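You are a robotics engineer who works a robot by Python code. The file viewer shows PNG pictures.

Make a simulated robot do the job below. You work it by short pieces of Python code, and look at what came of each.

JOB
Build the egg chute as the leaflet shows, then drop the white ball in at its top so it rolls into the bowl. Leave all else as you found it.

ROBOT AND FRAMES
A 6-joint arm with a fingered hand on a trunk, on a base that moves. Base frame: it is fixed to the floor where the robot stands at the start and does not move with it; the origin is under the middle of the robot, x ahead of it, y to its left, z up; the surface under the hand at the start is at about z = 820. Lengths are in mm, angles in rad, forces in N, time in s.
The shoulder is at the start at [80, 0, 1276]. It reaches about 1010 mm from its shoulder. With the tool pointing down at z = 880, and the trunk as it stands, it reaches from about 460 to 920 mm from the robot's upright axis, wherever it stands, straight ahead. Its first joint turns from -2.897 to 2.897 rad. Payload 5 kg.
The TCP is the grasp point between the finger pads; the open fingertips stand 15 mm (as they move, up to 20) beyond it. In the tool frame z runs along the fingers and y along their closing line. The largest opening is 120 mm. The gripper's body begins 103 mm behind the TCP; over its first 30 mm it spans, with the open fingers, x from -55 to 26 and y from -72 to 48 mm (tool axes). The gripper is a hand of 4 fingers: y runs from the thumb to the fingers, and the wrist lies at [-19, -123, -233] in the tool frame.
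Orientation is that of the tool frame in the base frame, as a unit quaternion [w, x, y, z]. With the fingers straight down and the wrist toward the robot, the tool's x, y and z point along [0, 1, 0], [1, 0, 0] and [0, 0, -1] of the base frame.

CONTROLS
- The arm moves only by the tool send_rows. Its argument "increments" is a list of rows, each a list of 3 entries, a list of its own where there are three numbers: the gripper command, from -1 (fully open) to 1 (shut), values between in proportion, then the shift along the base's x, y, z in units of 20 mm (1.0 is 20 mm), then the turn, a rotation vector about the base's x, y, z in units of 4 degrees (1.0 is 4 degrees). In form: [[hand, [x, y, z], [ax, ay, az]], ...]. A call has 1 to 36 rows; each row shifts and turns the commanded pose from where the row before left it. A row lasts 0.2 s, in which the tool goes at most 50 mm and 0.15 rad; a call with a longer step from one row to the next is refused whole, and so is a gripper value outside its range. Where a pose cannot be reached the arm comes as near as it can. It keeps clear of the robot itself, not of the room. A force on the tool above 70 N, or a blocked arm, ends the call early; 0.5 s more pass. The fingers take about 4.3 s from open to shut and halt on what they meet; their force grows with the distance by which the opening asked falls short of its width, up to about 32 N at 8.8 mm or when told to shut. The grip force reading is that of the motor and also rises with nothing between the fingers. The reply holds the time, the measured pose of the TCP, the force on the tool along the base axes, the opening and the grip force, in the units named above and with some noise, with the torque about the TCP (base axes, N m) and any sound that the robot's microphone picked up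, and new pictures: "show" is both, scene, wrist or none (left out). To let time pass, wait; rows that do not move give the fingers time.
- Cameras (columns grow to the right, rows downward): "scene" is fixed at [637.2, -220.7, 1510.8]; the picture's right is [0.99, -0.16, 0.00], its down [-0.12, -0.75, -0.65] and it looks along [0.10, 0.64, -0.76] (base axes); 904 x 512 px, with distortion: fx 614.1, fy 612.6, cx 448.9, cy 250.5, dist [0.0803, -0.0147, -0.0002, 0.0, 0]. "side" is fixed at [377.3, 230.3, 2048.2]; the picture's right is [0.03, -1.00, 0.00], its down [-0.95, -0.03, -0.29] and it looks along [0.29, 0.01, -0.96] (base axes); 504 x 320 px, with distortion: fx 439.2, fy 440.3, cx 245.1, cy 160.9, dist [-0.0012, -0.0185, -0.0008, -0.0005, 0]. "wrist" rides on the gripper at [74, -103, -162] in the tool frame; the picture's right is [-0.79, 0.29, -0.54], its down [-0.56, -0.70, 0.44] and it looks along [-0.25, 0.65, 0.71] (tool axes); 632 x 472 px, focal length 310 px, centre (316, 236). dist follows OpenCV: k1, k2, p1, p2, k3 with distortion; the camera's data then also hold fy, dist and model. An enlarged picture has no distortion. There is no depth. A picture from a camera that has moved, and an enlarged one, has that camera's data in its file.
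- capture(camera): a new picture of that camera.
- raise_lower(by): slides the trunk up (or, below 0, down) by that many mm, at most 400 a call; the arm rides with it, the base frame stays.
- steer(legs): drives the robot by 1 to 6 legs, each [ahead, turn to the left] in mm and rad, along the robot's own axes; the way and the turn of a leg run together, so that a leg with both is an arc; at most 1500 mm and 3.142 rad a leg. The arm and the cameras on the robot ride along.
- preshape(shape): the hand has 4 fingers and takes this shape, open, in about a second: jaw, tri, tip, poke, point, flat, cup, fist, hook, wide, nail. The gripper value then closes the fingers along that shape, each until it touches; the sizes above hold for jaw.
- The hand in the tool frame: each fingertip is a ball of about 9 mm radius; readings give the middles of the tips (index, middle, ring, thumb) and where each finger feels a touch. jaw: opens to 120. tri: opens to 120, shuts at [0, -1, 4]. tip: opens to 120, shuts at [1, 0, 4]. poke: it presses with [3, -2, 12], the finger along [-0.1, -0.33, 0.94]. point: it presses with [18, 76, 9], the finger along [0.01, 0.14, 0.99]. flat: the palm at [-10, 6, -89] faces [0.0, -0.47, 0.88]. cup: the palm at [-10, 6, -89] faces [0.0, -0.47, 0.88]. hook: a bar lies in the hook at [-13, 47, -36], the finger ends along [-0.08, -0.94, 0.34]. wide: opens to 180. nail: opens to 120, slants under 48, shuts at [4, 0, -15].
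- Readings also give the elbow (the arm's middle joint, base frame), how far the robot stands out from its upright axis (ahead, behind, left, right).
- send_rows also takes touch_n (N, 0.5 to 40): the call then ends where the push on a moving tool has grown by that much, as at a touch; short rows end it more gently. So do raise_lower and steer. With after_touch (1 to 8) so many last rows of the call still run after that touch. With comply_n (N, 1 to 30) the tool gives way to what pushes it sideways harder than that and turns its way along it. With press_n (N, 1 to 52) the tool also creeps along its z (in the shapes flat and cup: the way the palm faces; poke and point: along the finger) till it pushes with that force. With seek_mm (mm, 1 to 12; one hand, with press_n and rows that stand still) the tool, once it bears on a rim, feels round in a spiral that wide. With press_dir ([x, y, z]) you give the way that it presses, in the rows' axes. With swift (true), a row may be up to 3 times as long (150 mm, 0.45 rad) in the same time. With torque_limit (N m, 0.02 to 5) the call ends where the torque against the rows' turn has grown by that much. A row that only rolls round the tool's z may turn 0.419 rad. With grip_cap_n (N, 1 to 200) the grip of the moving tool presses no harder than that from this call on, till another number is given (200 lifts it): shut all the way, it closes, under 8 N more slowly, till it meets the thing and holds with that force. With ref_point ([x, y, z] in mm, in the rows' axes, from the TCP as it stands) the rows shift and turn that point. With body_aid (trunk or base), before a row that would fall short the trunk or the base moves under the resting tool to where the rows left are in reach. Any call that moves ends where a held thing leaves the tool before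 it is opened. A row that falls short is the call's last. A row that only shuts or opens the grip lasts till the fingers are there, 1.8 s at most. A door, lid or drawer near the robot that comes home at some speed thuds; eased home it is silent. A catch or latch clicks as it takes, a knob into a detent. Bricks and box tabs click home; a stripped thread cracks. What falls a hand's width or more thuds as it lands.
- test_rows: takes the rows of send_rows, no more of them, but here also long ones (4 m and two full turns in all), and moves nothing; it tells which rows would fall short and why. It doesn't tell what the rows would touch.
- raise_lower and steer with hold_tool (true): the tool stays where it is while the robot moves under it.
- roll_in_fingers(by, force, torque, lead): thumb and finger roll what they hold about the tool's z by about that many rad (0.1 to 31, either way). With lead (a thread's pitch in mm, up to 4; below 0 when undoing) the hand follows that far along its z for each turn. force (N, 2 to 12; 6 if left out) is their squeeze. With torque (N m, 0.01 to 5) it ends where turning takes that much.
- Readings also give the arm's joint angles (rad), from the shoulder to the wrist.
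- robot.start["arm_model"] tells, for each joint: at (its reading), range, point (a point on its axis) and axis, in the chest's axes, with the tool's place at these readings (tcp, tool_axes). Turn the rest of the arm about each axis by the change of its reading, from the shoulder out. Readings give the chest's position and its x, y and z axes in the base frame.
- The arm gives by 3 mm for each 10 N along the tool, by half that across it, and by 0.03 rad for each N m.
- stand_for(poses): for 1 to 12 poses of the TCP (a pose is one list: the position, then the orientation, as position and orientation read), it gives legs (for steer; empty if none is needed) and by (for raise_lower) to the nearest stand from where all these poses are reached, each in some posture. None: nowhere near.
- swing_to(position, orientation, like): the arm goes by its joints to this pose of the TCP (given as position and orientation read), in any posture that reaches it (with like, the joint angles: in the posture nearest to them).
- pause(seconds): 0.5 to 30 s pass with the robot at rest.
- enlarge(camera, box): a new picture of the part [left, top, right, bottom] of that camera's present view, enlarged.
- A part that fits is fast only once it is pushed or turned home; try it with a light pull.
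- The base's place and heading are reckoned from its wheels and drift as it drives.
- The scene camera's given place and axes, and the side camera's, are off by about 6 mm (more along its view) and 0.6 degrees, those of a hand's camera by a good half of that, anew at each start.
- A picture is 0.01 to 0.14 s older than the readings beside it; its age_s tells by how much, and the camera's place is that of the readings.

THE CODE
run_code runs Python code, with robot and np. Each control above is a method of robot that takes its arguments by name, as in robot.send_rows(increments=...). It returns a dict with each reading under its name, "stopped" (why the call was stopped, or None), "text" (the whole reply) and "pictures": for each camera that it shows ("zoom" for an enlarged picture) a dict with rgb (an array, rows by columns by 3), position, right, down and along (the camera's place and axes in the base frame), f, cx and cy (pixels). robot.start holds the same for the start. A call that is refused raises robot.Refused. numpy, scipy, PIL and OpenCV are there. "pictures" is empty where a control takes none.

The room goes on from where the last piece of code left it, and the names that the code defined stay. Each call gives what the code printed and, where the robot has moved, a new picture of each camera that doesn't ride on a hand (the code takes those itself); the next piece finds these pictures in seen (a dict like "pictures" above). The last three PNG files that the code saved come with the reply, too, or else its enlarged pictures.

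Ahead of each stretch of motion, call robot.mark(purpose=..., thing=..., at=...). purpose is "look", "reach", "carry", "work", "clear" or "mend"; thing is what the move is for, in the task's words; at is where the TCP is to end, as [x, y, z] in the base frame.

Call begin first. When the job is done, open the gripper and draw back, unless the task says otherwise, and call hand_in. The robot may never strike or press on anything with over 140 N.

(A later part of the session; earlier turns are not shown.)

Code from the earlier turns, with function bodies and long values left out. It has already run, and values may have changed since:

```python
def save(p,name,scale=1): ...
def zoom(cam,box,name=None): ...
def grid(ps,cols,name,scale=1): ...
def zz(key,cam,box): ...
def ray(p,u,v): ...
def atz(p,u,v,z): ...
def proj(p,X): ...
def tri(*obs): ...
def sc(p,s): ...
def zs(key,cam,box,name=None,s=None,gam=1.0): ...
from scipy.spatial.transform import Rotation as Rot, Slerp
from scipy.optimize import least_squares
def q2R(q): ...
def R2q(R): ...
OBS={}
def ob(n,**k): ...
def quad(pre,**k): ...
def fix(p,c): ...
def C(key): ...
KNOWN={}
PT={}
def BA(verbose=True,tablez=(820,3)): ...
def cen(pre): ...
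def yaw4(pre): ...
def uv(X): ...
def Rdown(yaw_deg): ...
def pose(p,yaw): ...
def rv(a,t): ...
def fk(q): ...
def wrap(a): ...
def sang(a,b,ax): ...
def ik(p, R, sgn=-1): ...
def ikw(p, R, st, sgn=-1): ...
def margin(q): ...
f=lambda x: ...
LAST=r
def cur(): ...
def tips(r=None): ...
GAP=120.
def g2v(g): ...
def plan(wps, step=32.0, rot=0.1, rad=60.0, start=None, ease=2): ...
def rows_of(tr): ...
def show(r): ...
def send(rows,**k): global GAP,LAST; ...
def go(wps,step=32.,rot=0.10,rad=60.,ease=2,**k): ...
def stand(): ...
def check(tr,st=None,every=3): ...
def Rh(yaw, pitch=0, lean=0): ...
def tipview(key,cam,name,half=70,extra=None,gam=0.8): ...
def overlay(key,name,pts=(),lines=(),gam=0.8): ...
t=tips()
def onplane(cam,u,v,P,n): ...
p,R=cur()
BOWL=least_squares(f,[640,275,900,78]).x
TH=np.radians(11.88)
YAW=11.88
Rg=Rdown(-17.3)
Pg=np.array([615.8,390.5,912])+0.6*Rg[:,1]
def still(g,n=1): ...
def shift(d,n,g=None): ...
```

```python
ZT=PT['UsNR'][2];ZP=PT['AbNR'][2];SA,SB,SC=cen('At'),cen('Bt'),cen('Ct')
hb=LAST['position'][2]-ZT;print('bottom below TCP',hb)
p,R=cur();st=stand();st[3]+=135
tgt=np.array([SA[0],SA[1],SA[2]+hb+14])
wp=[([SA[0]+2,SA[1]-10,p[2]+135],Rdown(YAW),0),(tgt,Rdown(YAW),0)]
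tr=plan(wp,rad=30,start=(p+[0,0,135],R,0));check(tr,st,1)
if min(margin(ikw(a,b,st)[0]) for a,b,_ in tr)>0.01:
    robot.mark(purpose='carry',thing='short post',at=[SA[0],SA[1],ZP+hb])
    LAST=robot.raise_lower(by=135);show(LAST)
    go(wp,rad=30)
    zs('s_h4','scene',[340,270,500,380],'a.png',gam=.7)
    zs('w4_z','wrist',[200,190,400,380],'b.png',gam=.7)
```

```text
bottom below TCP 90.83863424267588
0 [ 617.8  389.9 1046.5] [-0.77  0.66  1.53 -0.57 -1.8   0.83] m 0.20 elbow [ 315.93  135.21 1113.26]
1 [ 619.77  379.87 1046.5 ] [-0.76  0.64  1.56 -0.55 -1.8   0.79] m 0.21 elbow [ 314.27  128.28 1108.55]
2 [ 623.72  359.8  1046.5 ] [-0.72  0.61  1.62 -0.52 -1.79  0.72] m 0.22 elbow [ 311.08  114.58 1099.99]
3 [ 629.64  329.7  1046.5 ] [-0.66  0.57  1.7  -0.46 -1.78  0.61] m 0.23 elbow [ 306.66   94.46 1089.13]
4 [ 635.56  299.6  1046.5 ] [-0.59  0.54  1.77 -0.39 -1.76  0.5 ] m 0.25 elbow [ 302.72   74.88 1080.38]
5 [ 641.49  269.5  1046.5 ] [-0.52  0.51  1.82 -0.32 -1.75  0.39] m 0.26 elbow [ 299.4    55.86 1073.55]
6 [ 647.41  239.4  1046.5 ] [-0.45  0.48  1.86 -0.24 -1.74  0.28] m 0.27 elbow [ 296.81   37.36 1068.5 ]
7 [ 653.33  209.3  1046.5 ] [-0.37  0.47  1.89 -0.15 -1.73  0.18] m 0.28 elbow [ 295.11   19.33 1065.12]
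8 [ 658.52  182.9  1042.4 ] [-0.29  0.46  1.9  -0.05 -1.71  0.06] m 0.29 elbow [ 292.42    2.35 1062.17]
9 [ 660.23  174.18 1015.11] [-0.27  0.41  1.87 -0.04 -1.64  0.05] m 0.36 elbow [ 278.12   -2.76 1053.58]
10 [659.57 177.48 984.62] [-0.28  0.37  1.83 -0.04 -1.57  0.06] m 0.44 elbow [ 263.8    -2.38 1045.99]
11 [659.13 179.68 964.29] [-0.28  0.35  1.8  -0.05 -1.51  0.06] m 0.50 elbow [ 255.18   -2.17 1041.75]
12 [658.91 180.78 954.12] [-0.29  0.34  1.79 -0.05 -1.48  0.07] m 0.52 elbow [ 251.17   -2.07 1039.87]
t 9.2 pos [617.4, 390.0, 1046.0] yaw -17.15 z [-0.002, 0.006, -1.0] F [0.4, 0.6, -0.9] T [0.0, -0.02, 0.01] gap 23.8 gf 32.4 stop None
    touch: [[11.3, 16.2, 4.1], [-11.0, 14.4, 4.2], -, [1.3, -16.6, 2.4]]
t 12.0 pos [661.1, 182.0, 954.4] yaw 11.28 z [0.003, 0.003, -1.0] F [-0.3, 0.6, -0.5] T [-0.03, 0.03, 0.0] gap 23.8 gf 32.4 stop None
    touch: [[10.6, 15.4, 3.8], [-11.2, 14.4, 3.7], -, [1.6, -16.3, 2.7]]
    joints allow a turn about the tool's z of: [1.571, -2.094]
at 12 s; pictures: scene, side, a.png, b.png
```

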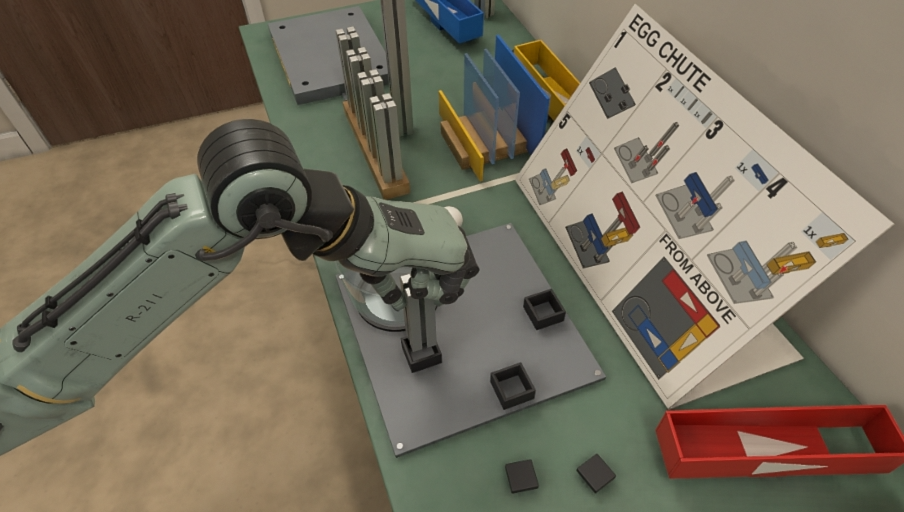

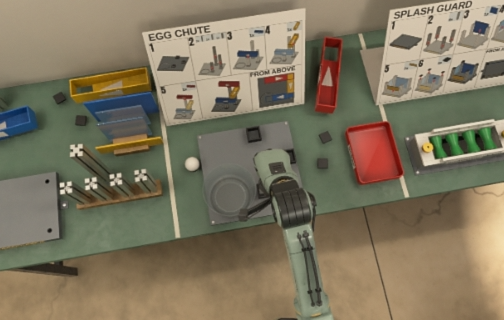

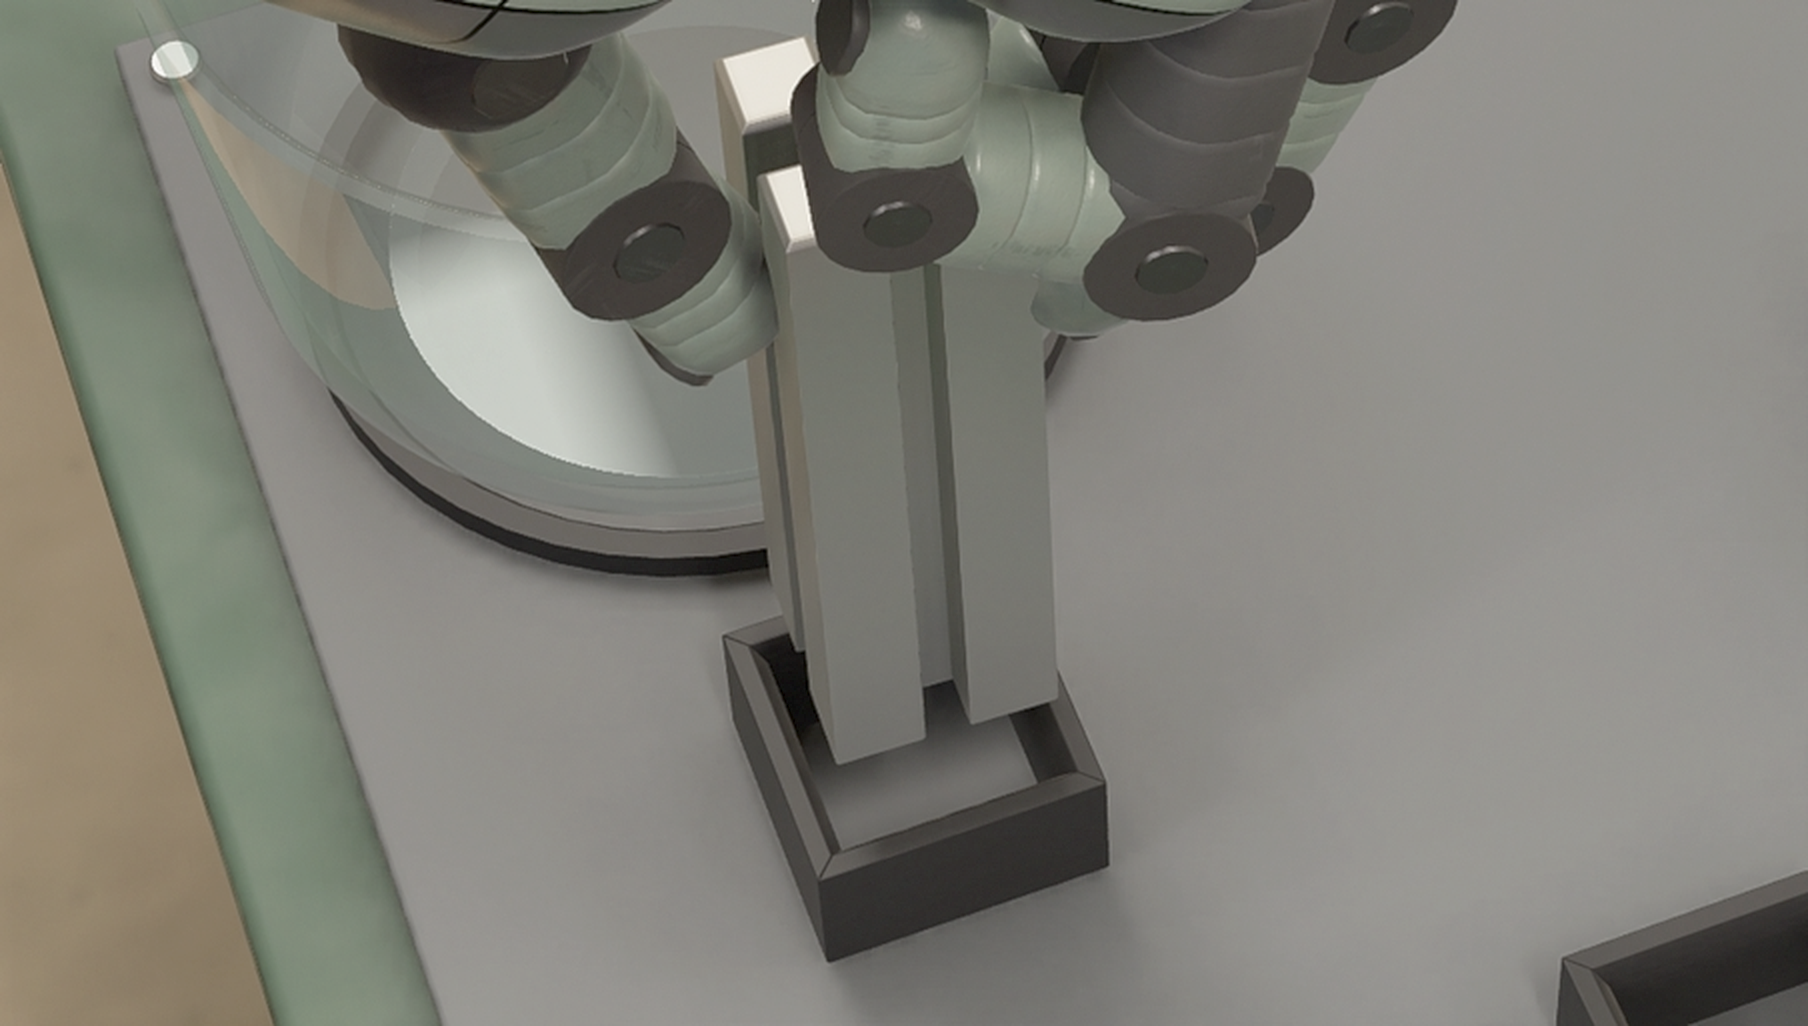

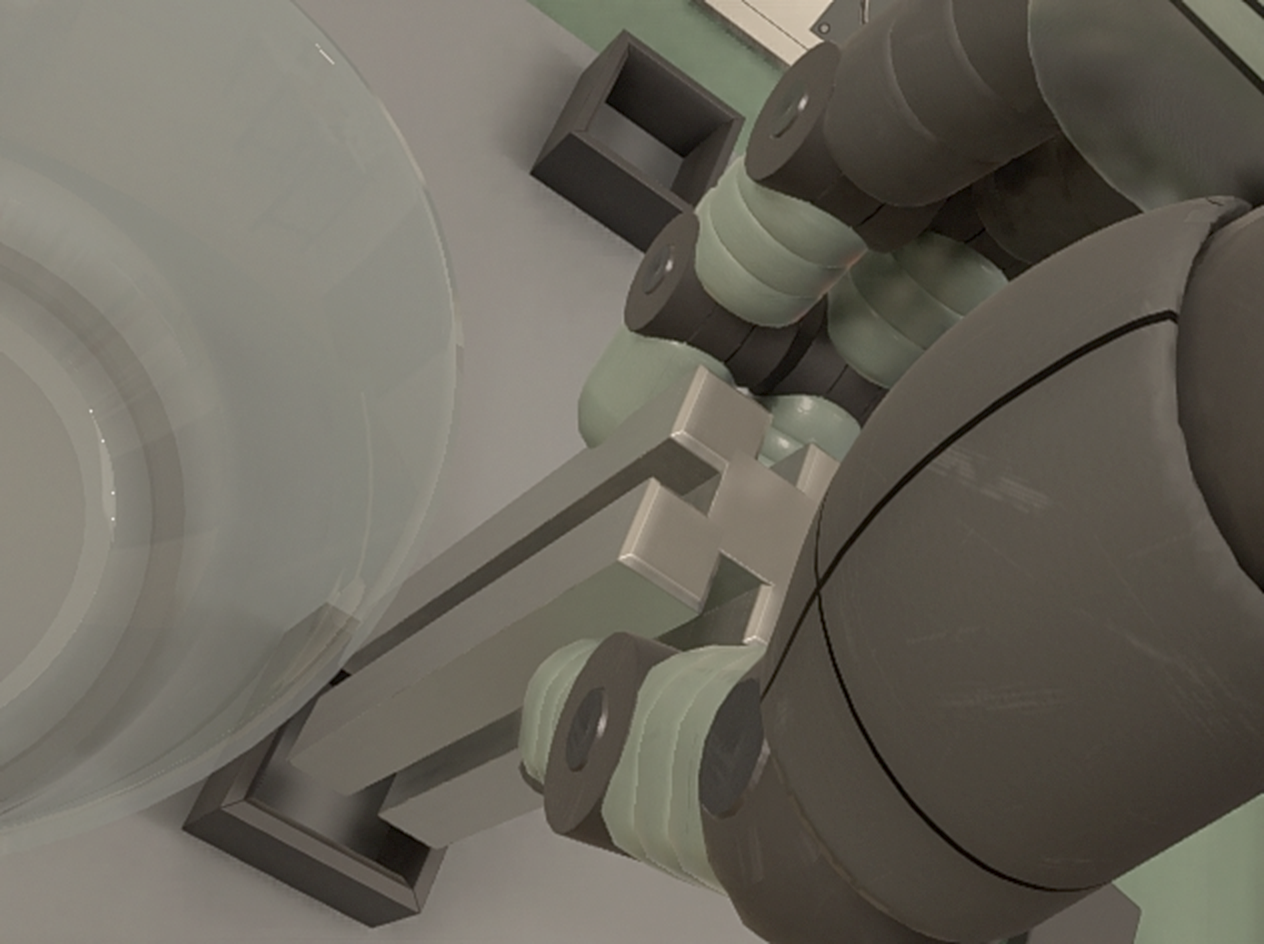

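```python
quad('At',w4_z=dict(NL=(220,806),NR=(417,913)),s_h4=dict(NL=(722,636),NR=(817,879),FR=(1107,781)));quad('Ct',w4_z=dict(FL=(625,30),FR=(745,118),NL=(569,131)));ob('CbNL',w4_z=(530,175))
ob('ball',w2_z=(532,143));quad('P1',w2_z=dict(FL=(685,376),NL=(610,574)))
for n in OBS:
    for k in OBS[n]:
        if k in('w4_z','s_h4') and n in PT: print(n,k,proj(C(k),PT[n])[0]-OBS[n][k])
BA()
ZT=PT['UsNR'][2];ZP=PT['AbNR'][2];SA,SB,SC=cen('At'),cen('Bt'),cen('Ct');print(ZT,ZP,SA,SB,SC)
def rigid(obs,p0,yaw0,prior=None):
    # obs: (cam, local point, pixel)
    R0=rv(np.array([0,0,1.]),np.radians(yaw0))
    def res(x):
        R=Rot.from_rotvec(x[3:]/1000).as_matrix()@R0
        r=[(proj(C(c) if isinstance(c,str) else c,p0+x[:3]+R@np.array(l,float))[0]-px)/2 for c,l,px in obs]
        if prior is not None: r.append(x/np.array(prior))
        return np.concatenate(r)
    s=least_squares(res,np.zeros(6));R=Rot.from_rotvec(s.x[3:]/1000).as_matrix()@R0
    print('res px',np.round(s.fun[:2*len(obs)]*2,1));print('pos',p0+s.x[:3],'d',s.x[:3],'rot mrad',s.x[3:],'sd',np.sqrt(np.diag(np.linalg.inv(s.jac.T@s.jac))))
    return p0+s.x[:3],R
h=14.85
ob_=[('s_h4',(-h,-h,0),(837,764)),('s_h4',(h,-h,0),(1057,697)),('s_h4',(-h,h,109),(715,62)),('s_h4',(-h,-h,109),(786,253)),
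 ('w4_z',(-h,h,109),(620,558)),('w4_z',(h,h,109),(699,366)),('w4_z',(-h,h,0),(288,759)),('w4_z',(-h,-h,0),(435,849))]
po,Ro=rigid(ob_,SA,YAW)
p,R=cur();print('in tool',R.T@(po-p),R.T@Ro)
```

```text
AtNL w4_z [-2.1  -4.83]
AtNL s_h4 [ 0.44 -1.17]
AtFR s_h4 [-1.9   2.48]
AtNR w4_z [ 2.03 -5.79]
AtNR s_h4 [1.34 0.79]
CtNL w4_z [-0.89 -4.85]
CtFL w4_z [-2.34 -5.89]
CtFR w4_z [-0.36 -4.14]
CbNL w4_z [-0.13 -6.52]
{'s': array([-2.71,  1.96,  3.5 , -6.53, -6.74,  5.92]), 'd': array([-2.71,  3.9 , -3.24, -2.05,  6.45,  0.88]), 'w': array([ 4.12, -2.27,  1.26, -0.9 ,  3.14, -6.5 ])}
sd [1.41 0.79 1.05 0.99 1.63 0.76 1.62 1.97 0.99 1.62 1.36 1.   0.65 0.44 0.49 0.96 1.27 1.14 0.44 0.54 0.76]
d_left rms 1.3 []
d_long rms 1.0 []
d_red rms 0.9 []
d_short rms 1.2 []
d_sock rms 1.1 []
d_yel rms 1.1 []
s_h0 rms 0.5 []
s_h1 rms 0.5 []
s_h4 rms 1.1 []
s_long rms 0.9 []
s_near rms 0.7 []
s_red rms 0.5 []
s_short rms 1.5 []
s_sock rms 0.7 []
s_top rms 1.2 []
w0 rms 0.2 []
w0_long rms 1.5 []
w0_pl rms 1.9 []
w0_top rms 0.9 []
w1 rms 2.1 []
w1_z rms 2.9 [('P1NL', np.float64(5.8)), ('P1FL', np.float64(4.3))]
w2_z rms 9.1 [('P1NL', np.float64(10.7)), ('P1FL', np.float64(10.1)), ('ball', np.float64(5.6))]
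w4_z rms 1.4 []
820.1786180630569 827.9042168825079 [658.85 179.95 848.78] [759.76 113.91 848.77] [825.73 214.72 848.86]
res px [-0.6 -2.6 -0.9 -0.2  0.2  1.  -0.   2.9 -3.  -0.4  1.5 -2.5  0.   1.   3.3  0.3]
pos [659.83 181.21 864.32] d [ 0.98  1.26 15.53] rot mrad [-14.64   2.62 -41.72] sd [0.16 0.17 0.2  1.91 1.91 5.5 ]
in tool [-0.76 -1.68 90.08] [[-0.03  1.    0.02]
 [ 1.    0.03  0.01]
 [ 0.01  0.02 -1.  ]]
at 12 s; pictures: none, as the robot has not moved
```

```python
def Rz(deg): return rv(np.array([0,0,1.]),np.radians(deg))
def inhand(po,Ro):
    p,R=cur();return R.T@(po-p),R.T@Ro
def tool_for(H,po,Ro):
    R=Ro@H[1].T;return np.array(po,float)-R@H[0],R
H=inhand(po,Ro)
pt,Rt=tool_for(H,SA+[0,0,5],Rz(YAW))
tr=plan([(pt,Rt,0),(pt-[0,0,13],Rt,0)],step=4,rot=.02,rad=2,ease=0)
send(rows_of(tr),touch_n=5)
def box(c,R,hx,hy,z0,z1):
    q=lambda z:[c+R@np.array([a*hx,b*hy,z]) for a,b in((-1,-1),(1,-1),(1,1),(-1,1),(-1,-1))]
    A,B=q(z0),q(z1);return [A,B]+[[A[i],B[i]] for i in range(4)]
def held(H):
    p,R=cur();return p+R@H[0],R@H[1]
print(held(H)[0]-SA)
zs('s_h5','scene',[340,280,500,390]);overlay('s_h5','a.png',gam=.7)
```

```text
t 13.5 pos [657.9, 178.2, 929.9] yaw 13.80 z [0.004, 0.022, -1.0] F [0.3, -0.3, -0.9] T [0.03, -0.01, -0.03] gap 23.7 gf 32.1 stop None
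    touch: [[11.2, 14.7, 4.2], [-10.7, 14.5, 3.7], -, [0.4, -15.3, 2.5]]
    joints allow a turn about the tool's z of: [1.571, -2.443]
[-2.   -0.91 -8.97]
at 14 s; pictures: scene, side, a.png
```

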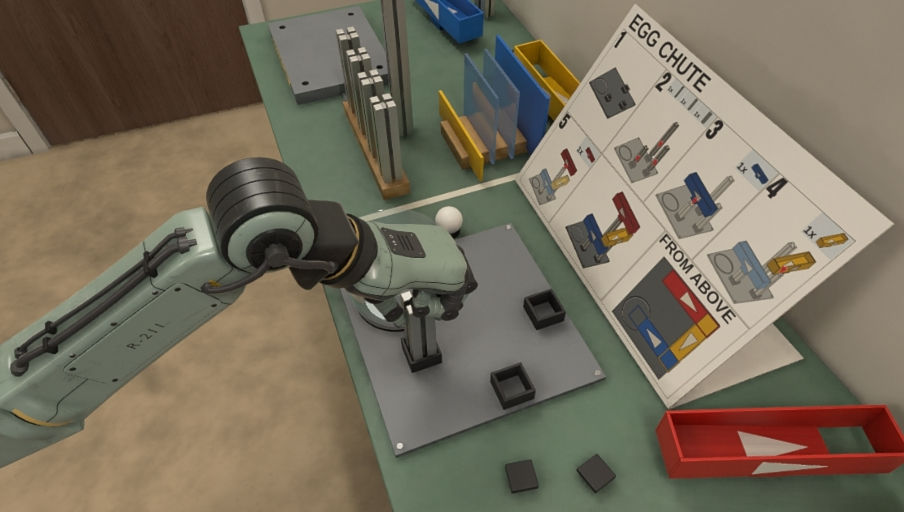

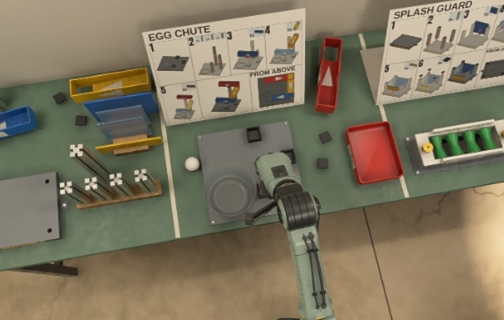

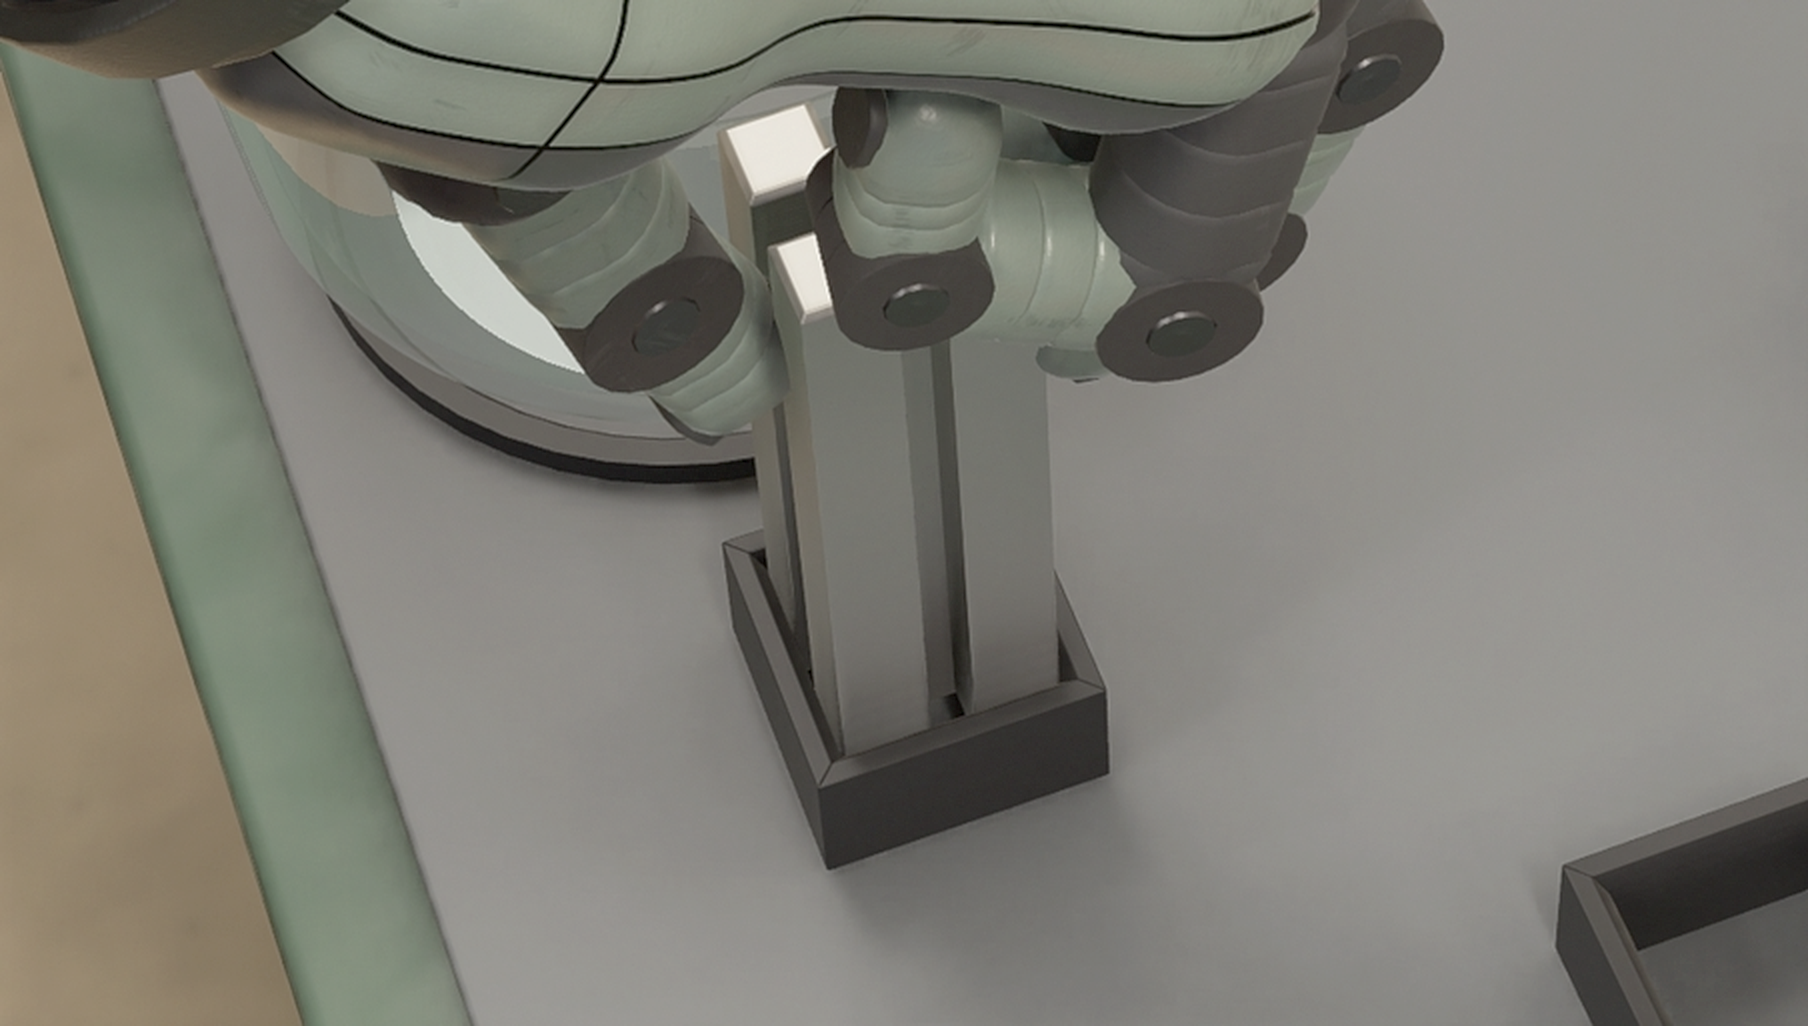

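```python
robot.mark(purpose='work',thing='short post',at=[SA[0],SA[1],ZP+90])
send(shift([0.8,0.4,-9],3)+shift([0,0,-12],8),touch_n=14)
print(held(H)[0]-[SA[0],SA[1],ZP],LAST['fingertips'])
zs('s_h6','scene',[340,280,500,390]);overlay('s_h6','a.png',lines=box(np.array([SA[0],SA[1],ZP]),Rz(YAW),15,15,0,109),gam=.7)
```

```text
t 15.9 pos [659.6, 175.8, 919.5] yaw 14.05 z [0.007, 0.022, -1.0] F [-2.8, 2.0, 13.8] T [0.04, 0.07, -0.03] gap 23.7 gf 32.2 stop None
    touch: [[10.4, 14.9, 4.2], [-11.5, 14.0, 3.9], -, [0.4, -16.0, 3.0]]
    joints allow a turn about the tool's z of: [1.745, -2.269]
[-0.05 -3.28  1.51] [[11.1, 20.9, 4.2], [-11.1, 20.3, 4.1], [-32.7, -4.1, -77.9], [1.6, -22.7, 2.9]]
at 16 s; pictures: scene, side, a.png
```

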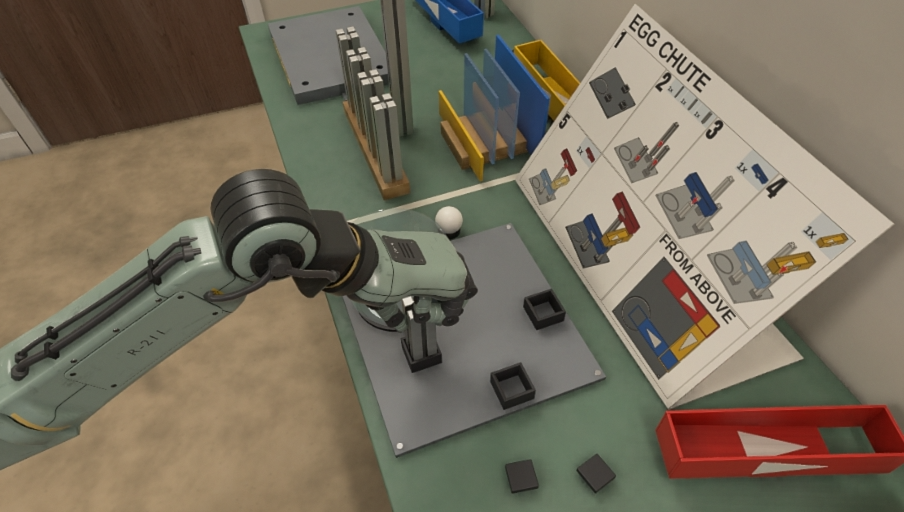

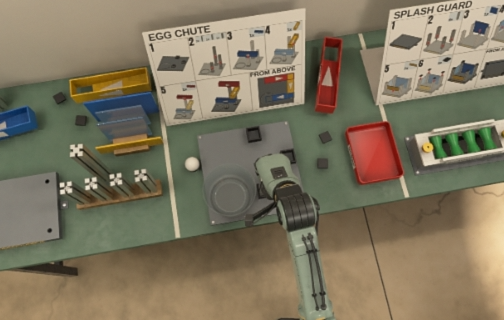

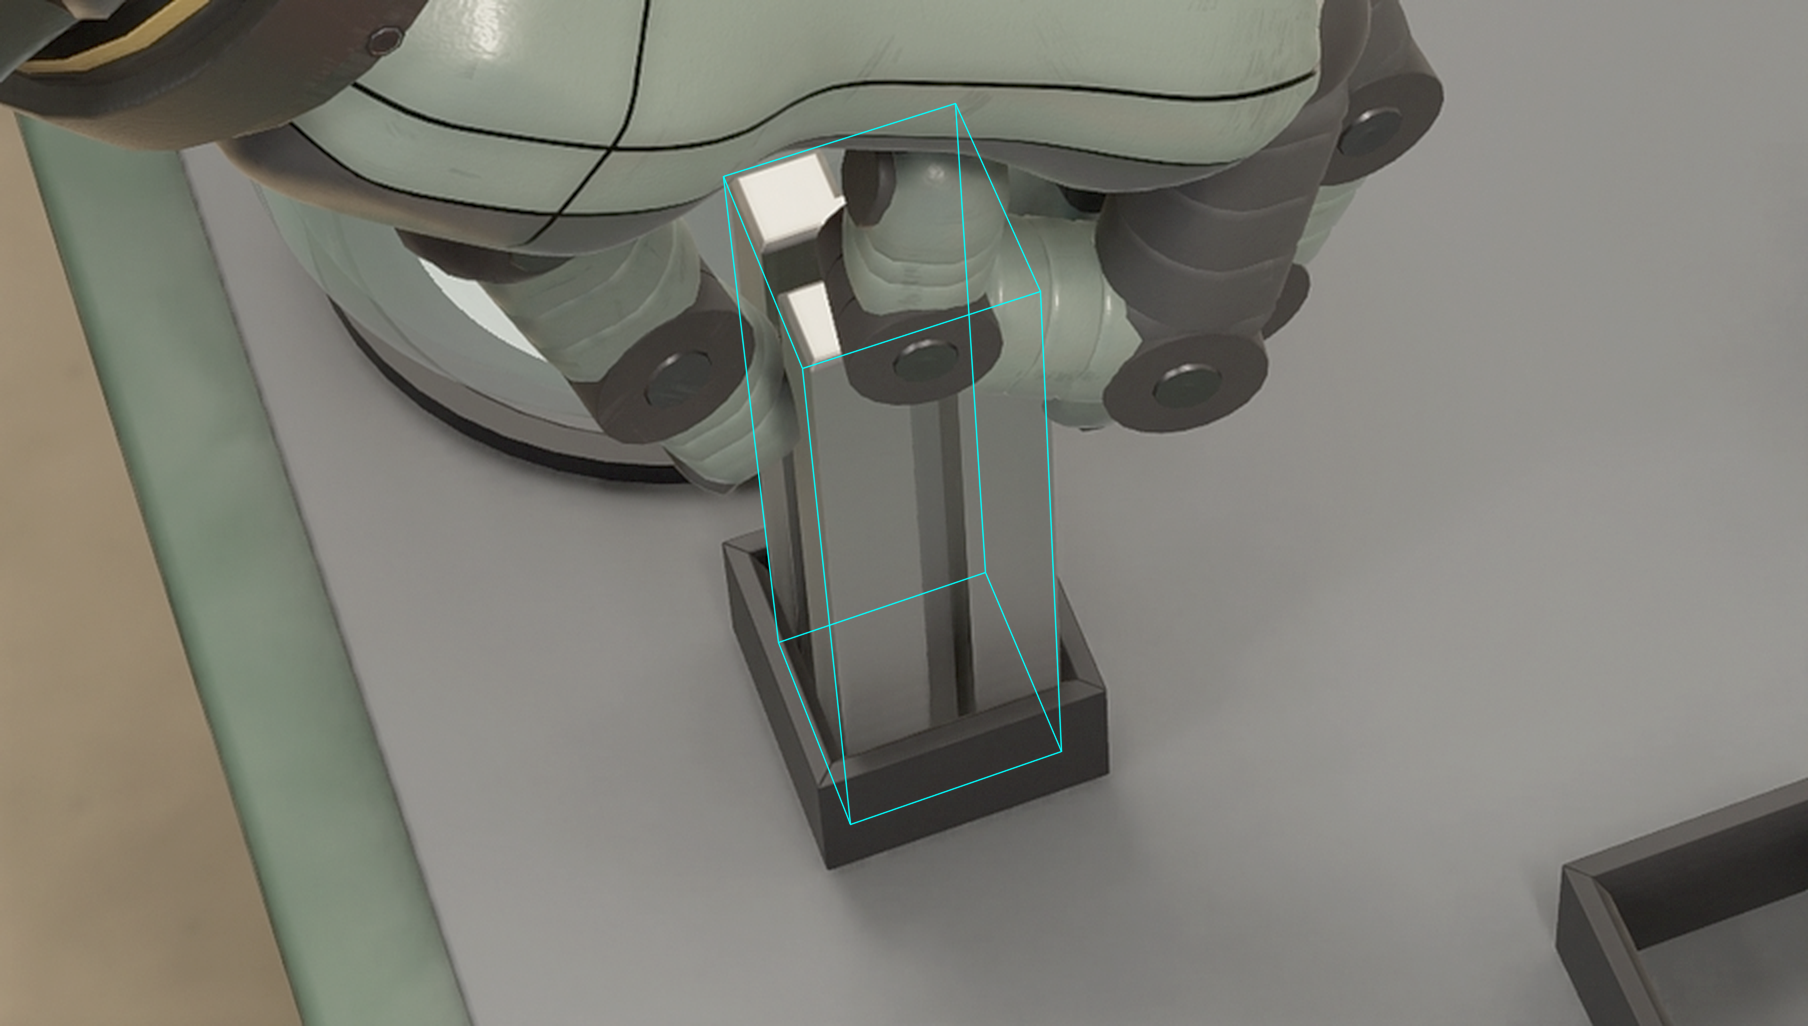

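```python
send(shift([0,0,-5],3)+still(0,2))
zs('s_h7','scene',[340,280,500,390])
send(shift([0,0,12],4)+still(0,2))
zs('s_h8','scene',[340,280,500,390])
bx=box(np.array([SA[0],SA[1],ZP]),Rz(YAW),15,15,0,109)
grid([overlay(k,None,lines=bx,gam=.7)[50:950,550:1300] for k in('s_h7','s_h8')],2,'a.png')
```

```text
t 17.0 pos [658.9, 178.9, 918.2] yaw 14.05 z [0.014, 0.022, -1.0] F [-1.6, 3.1, 21.1] T [0.01, 0.07, -0.02] gap 23.9 gf 31.2 stop None
    mean force: [-2.83, 2.46, 20.5]
    touch: [[10.9, 15.4, 3.9], [-11.4, 14.0, 4.2], -, [1.8, -14.9, 2.8]]
    joints allow a turn about the tool's z of: [1.92, -2.269]
t 18.3 pos [660.8, 176.7, 919.1] yaw 14.05 z [0.005, 0.019, -1.0] F [-1.4, 1.1, 2.7] T [0.05, 0.05, 0.03] gap 23.6 gf 31.9 stop None
    mean force: [-1.33, 1.32, 2.96]
    touch: [[11.3, 14.5, 4.2], [-12.2, 13.9, 4.5], -, [0.7, -15.5, 3.2]]
    joints allow a turn about the tool's z of: [1.745, -2.269]
at 18 s; pictures: scene, side, a.png
```

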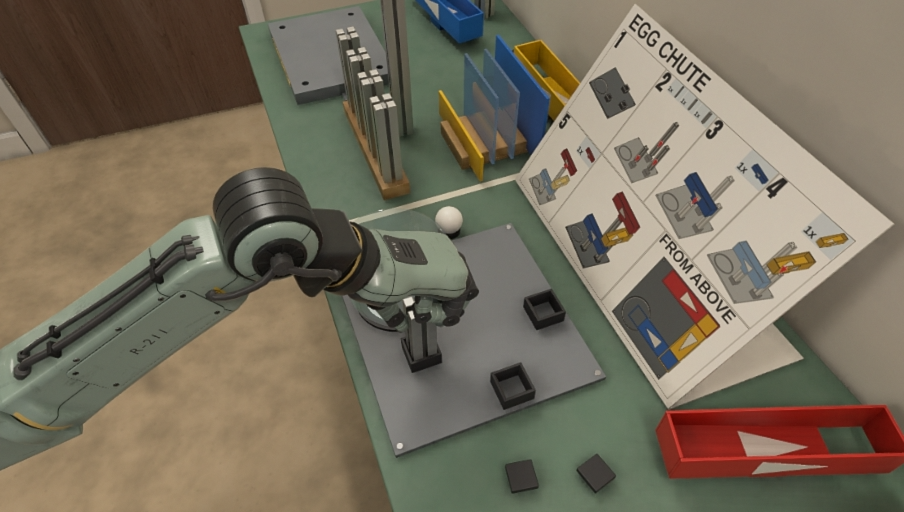

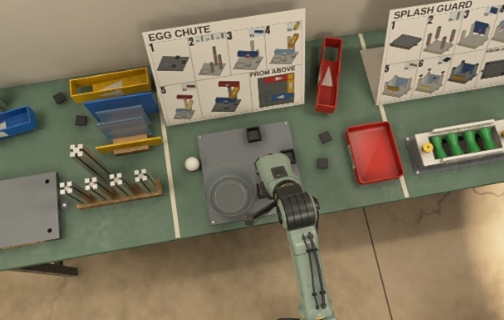

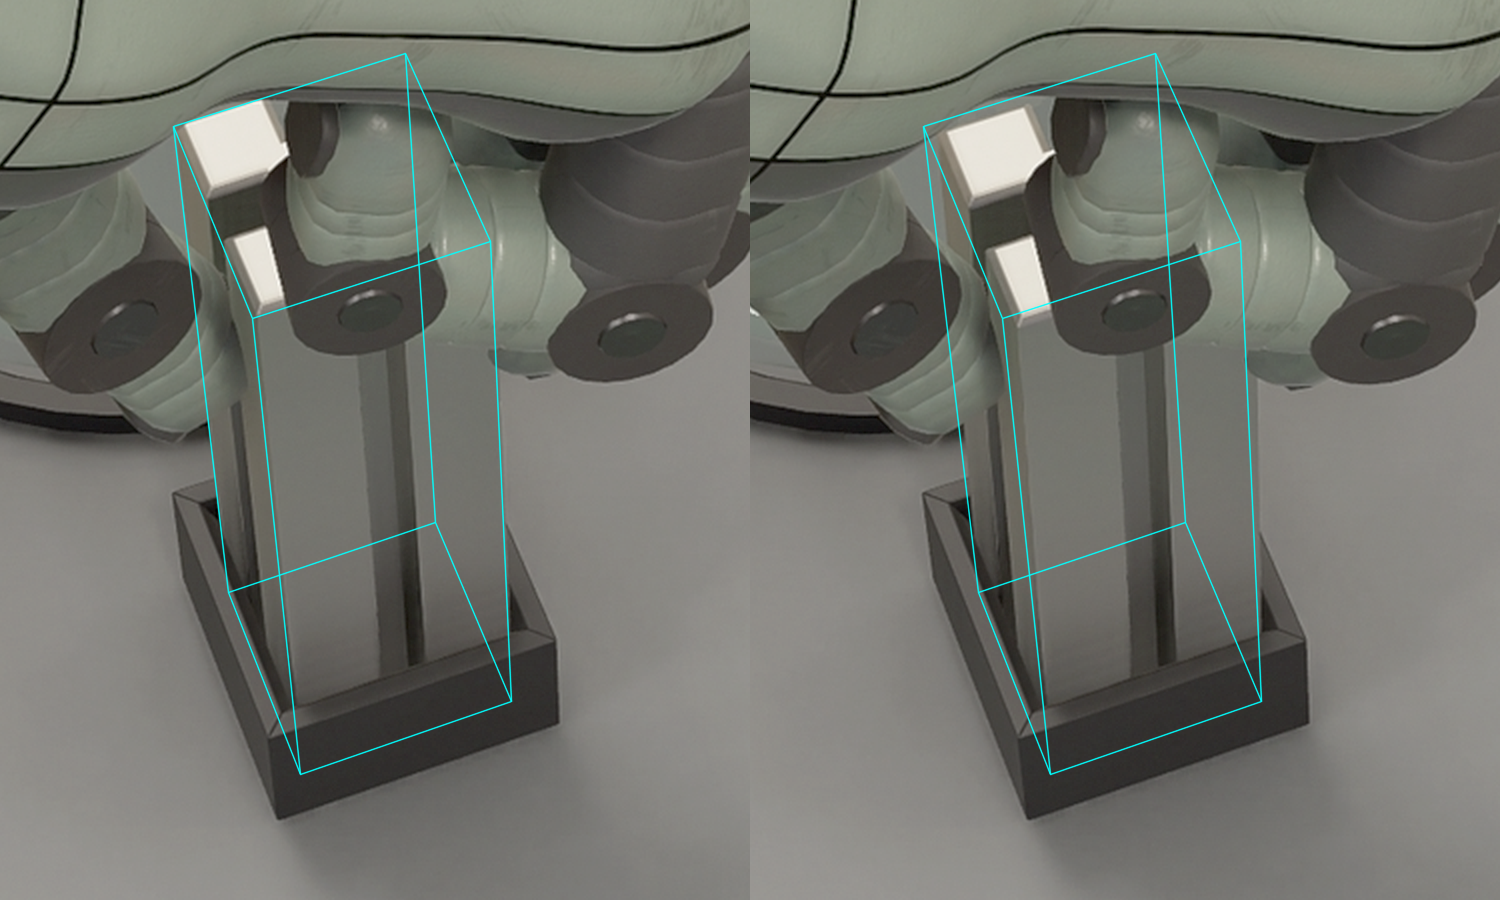

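```python
send(shift([-0.7,0.5,5.5],3)+still(0,2))
zs('s_h9','scene',[340,280,500,390])
grid([overlay(k,None,lines=bx,gam=.7)[50:950,550:1300] for k in('s_h8','s_h9')],2,'a.png')
```

```text
t 19.5 pos [659.7, 178.2, 923.5] yaw 14.06 z [0.004, 0.018, -1.0] F [0.1, 0.2, -1.1] T [0.05, 0.04, 0.01] gap 23.5 gf 31.8 stop None
    mean force: [-0.77, 0.65, -1.18]
    touch: [[11.4, 14.9, 4.2], [-11.8, 14.3, 4.3], -, [0.8, -14.9, 2.5]]
    joints allow a turn about the tool's z of: [1.745, -2.269]
at 20 s; pictures: scene, side, a.png
```

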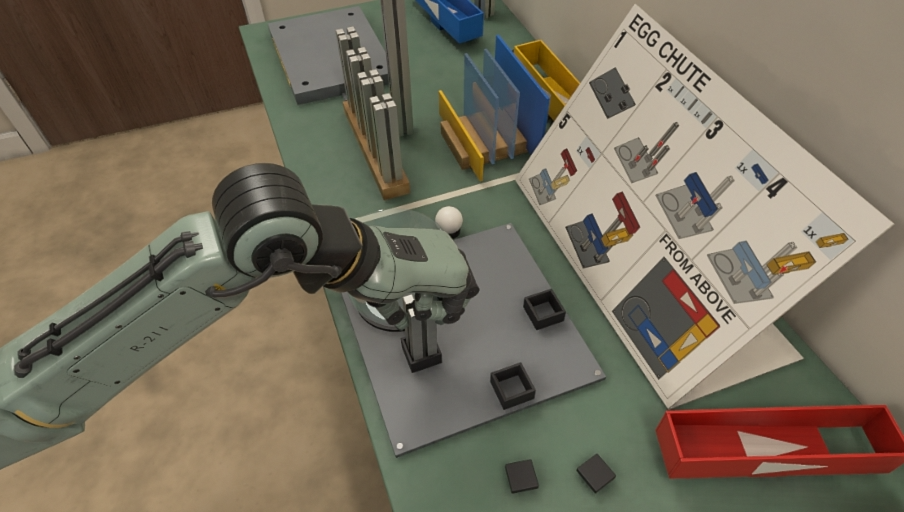

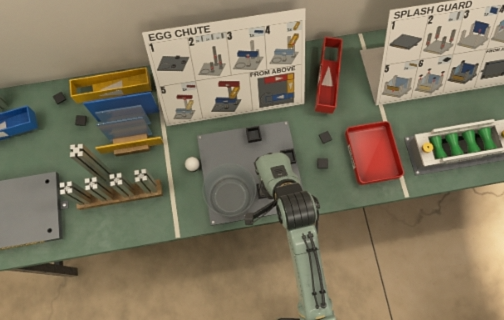

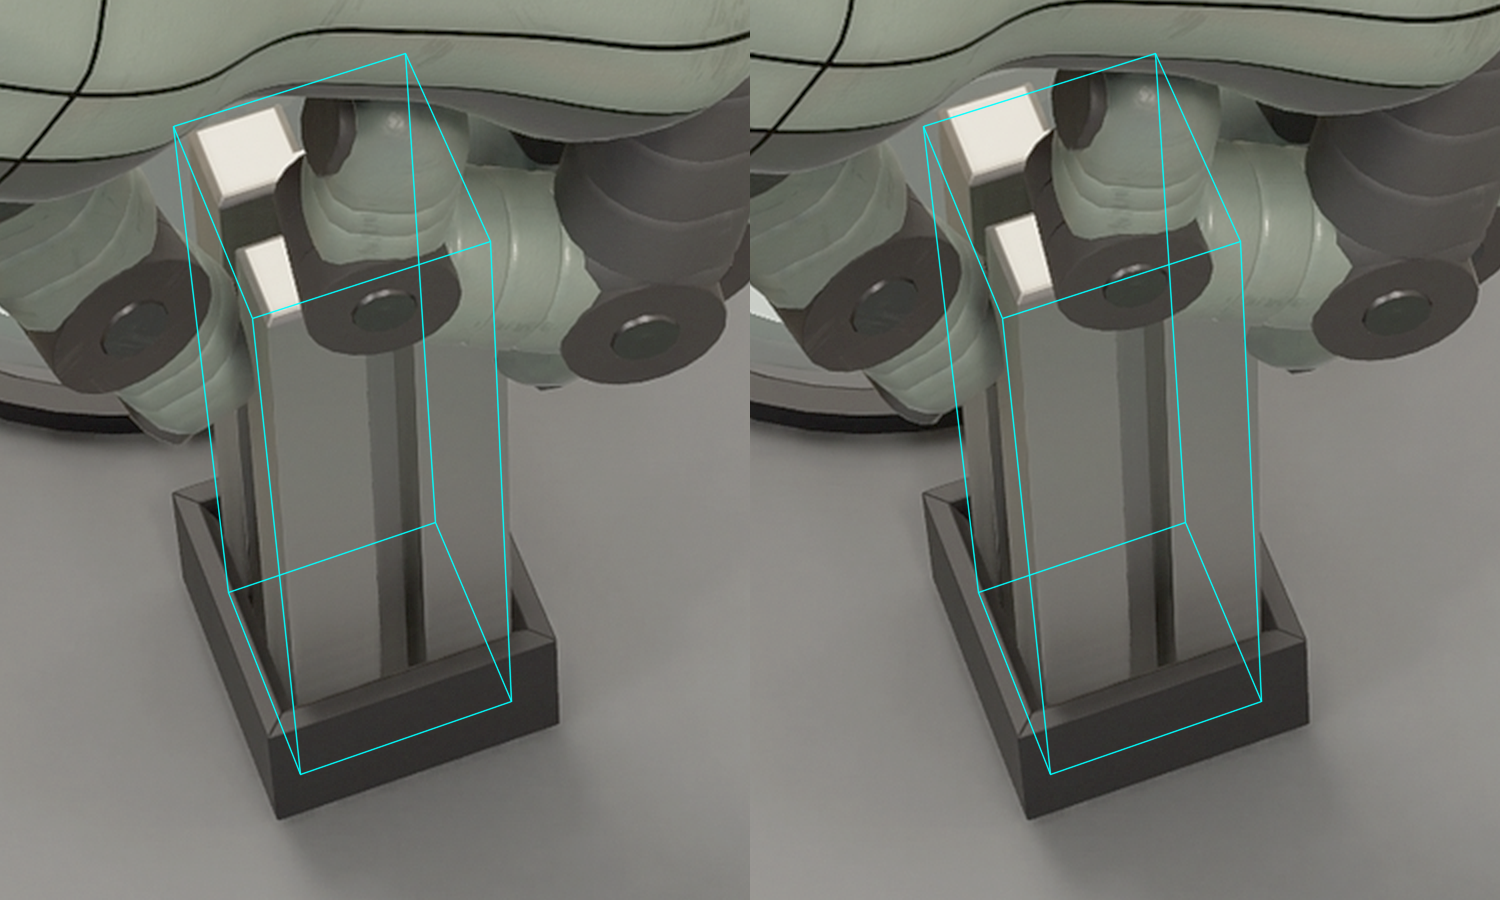

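```python
for nm,S,a,b in(('A',SA,(367,467),(740,737)),('B',SB,(1043,725),(994,375)),('C',SC,(1274,164),(621,130))):
    X,e=tri((C('s_sock'),*a),(C('d_sock'),*b));print(nm,uv(X-S),X[2]-ZP,e,uv(atz(C('s_sock'),*a,ZP)-S))
zs('s_x','scene',[470,355,560,415],'a.png',gam=.5)
zs('w_x','wrist',[220,320,300,380],'b.png',gam=.5)
```

```text
A [  6.42 -11.05  22.76] 43.64152016994444 [1.25, 1.25] [ 15.48  14.97 -20.88]
B [ 0.97 -7.38 27.12] 47.984428363575944 [0.11, 0.11] [ 15.45  14.9  -20.87]
C [ -2.22 -11.04  23.66] 44.62203184382008 [1.48, 1.48] [ 15.35  15.1  -20.96]
at 20 s; pictures: a.png, b.png
```

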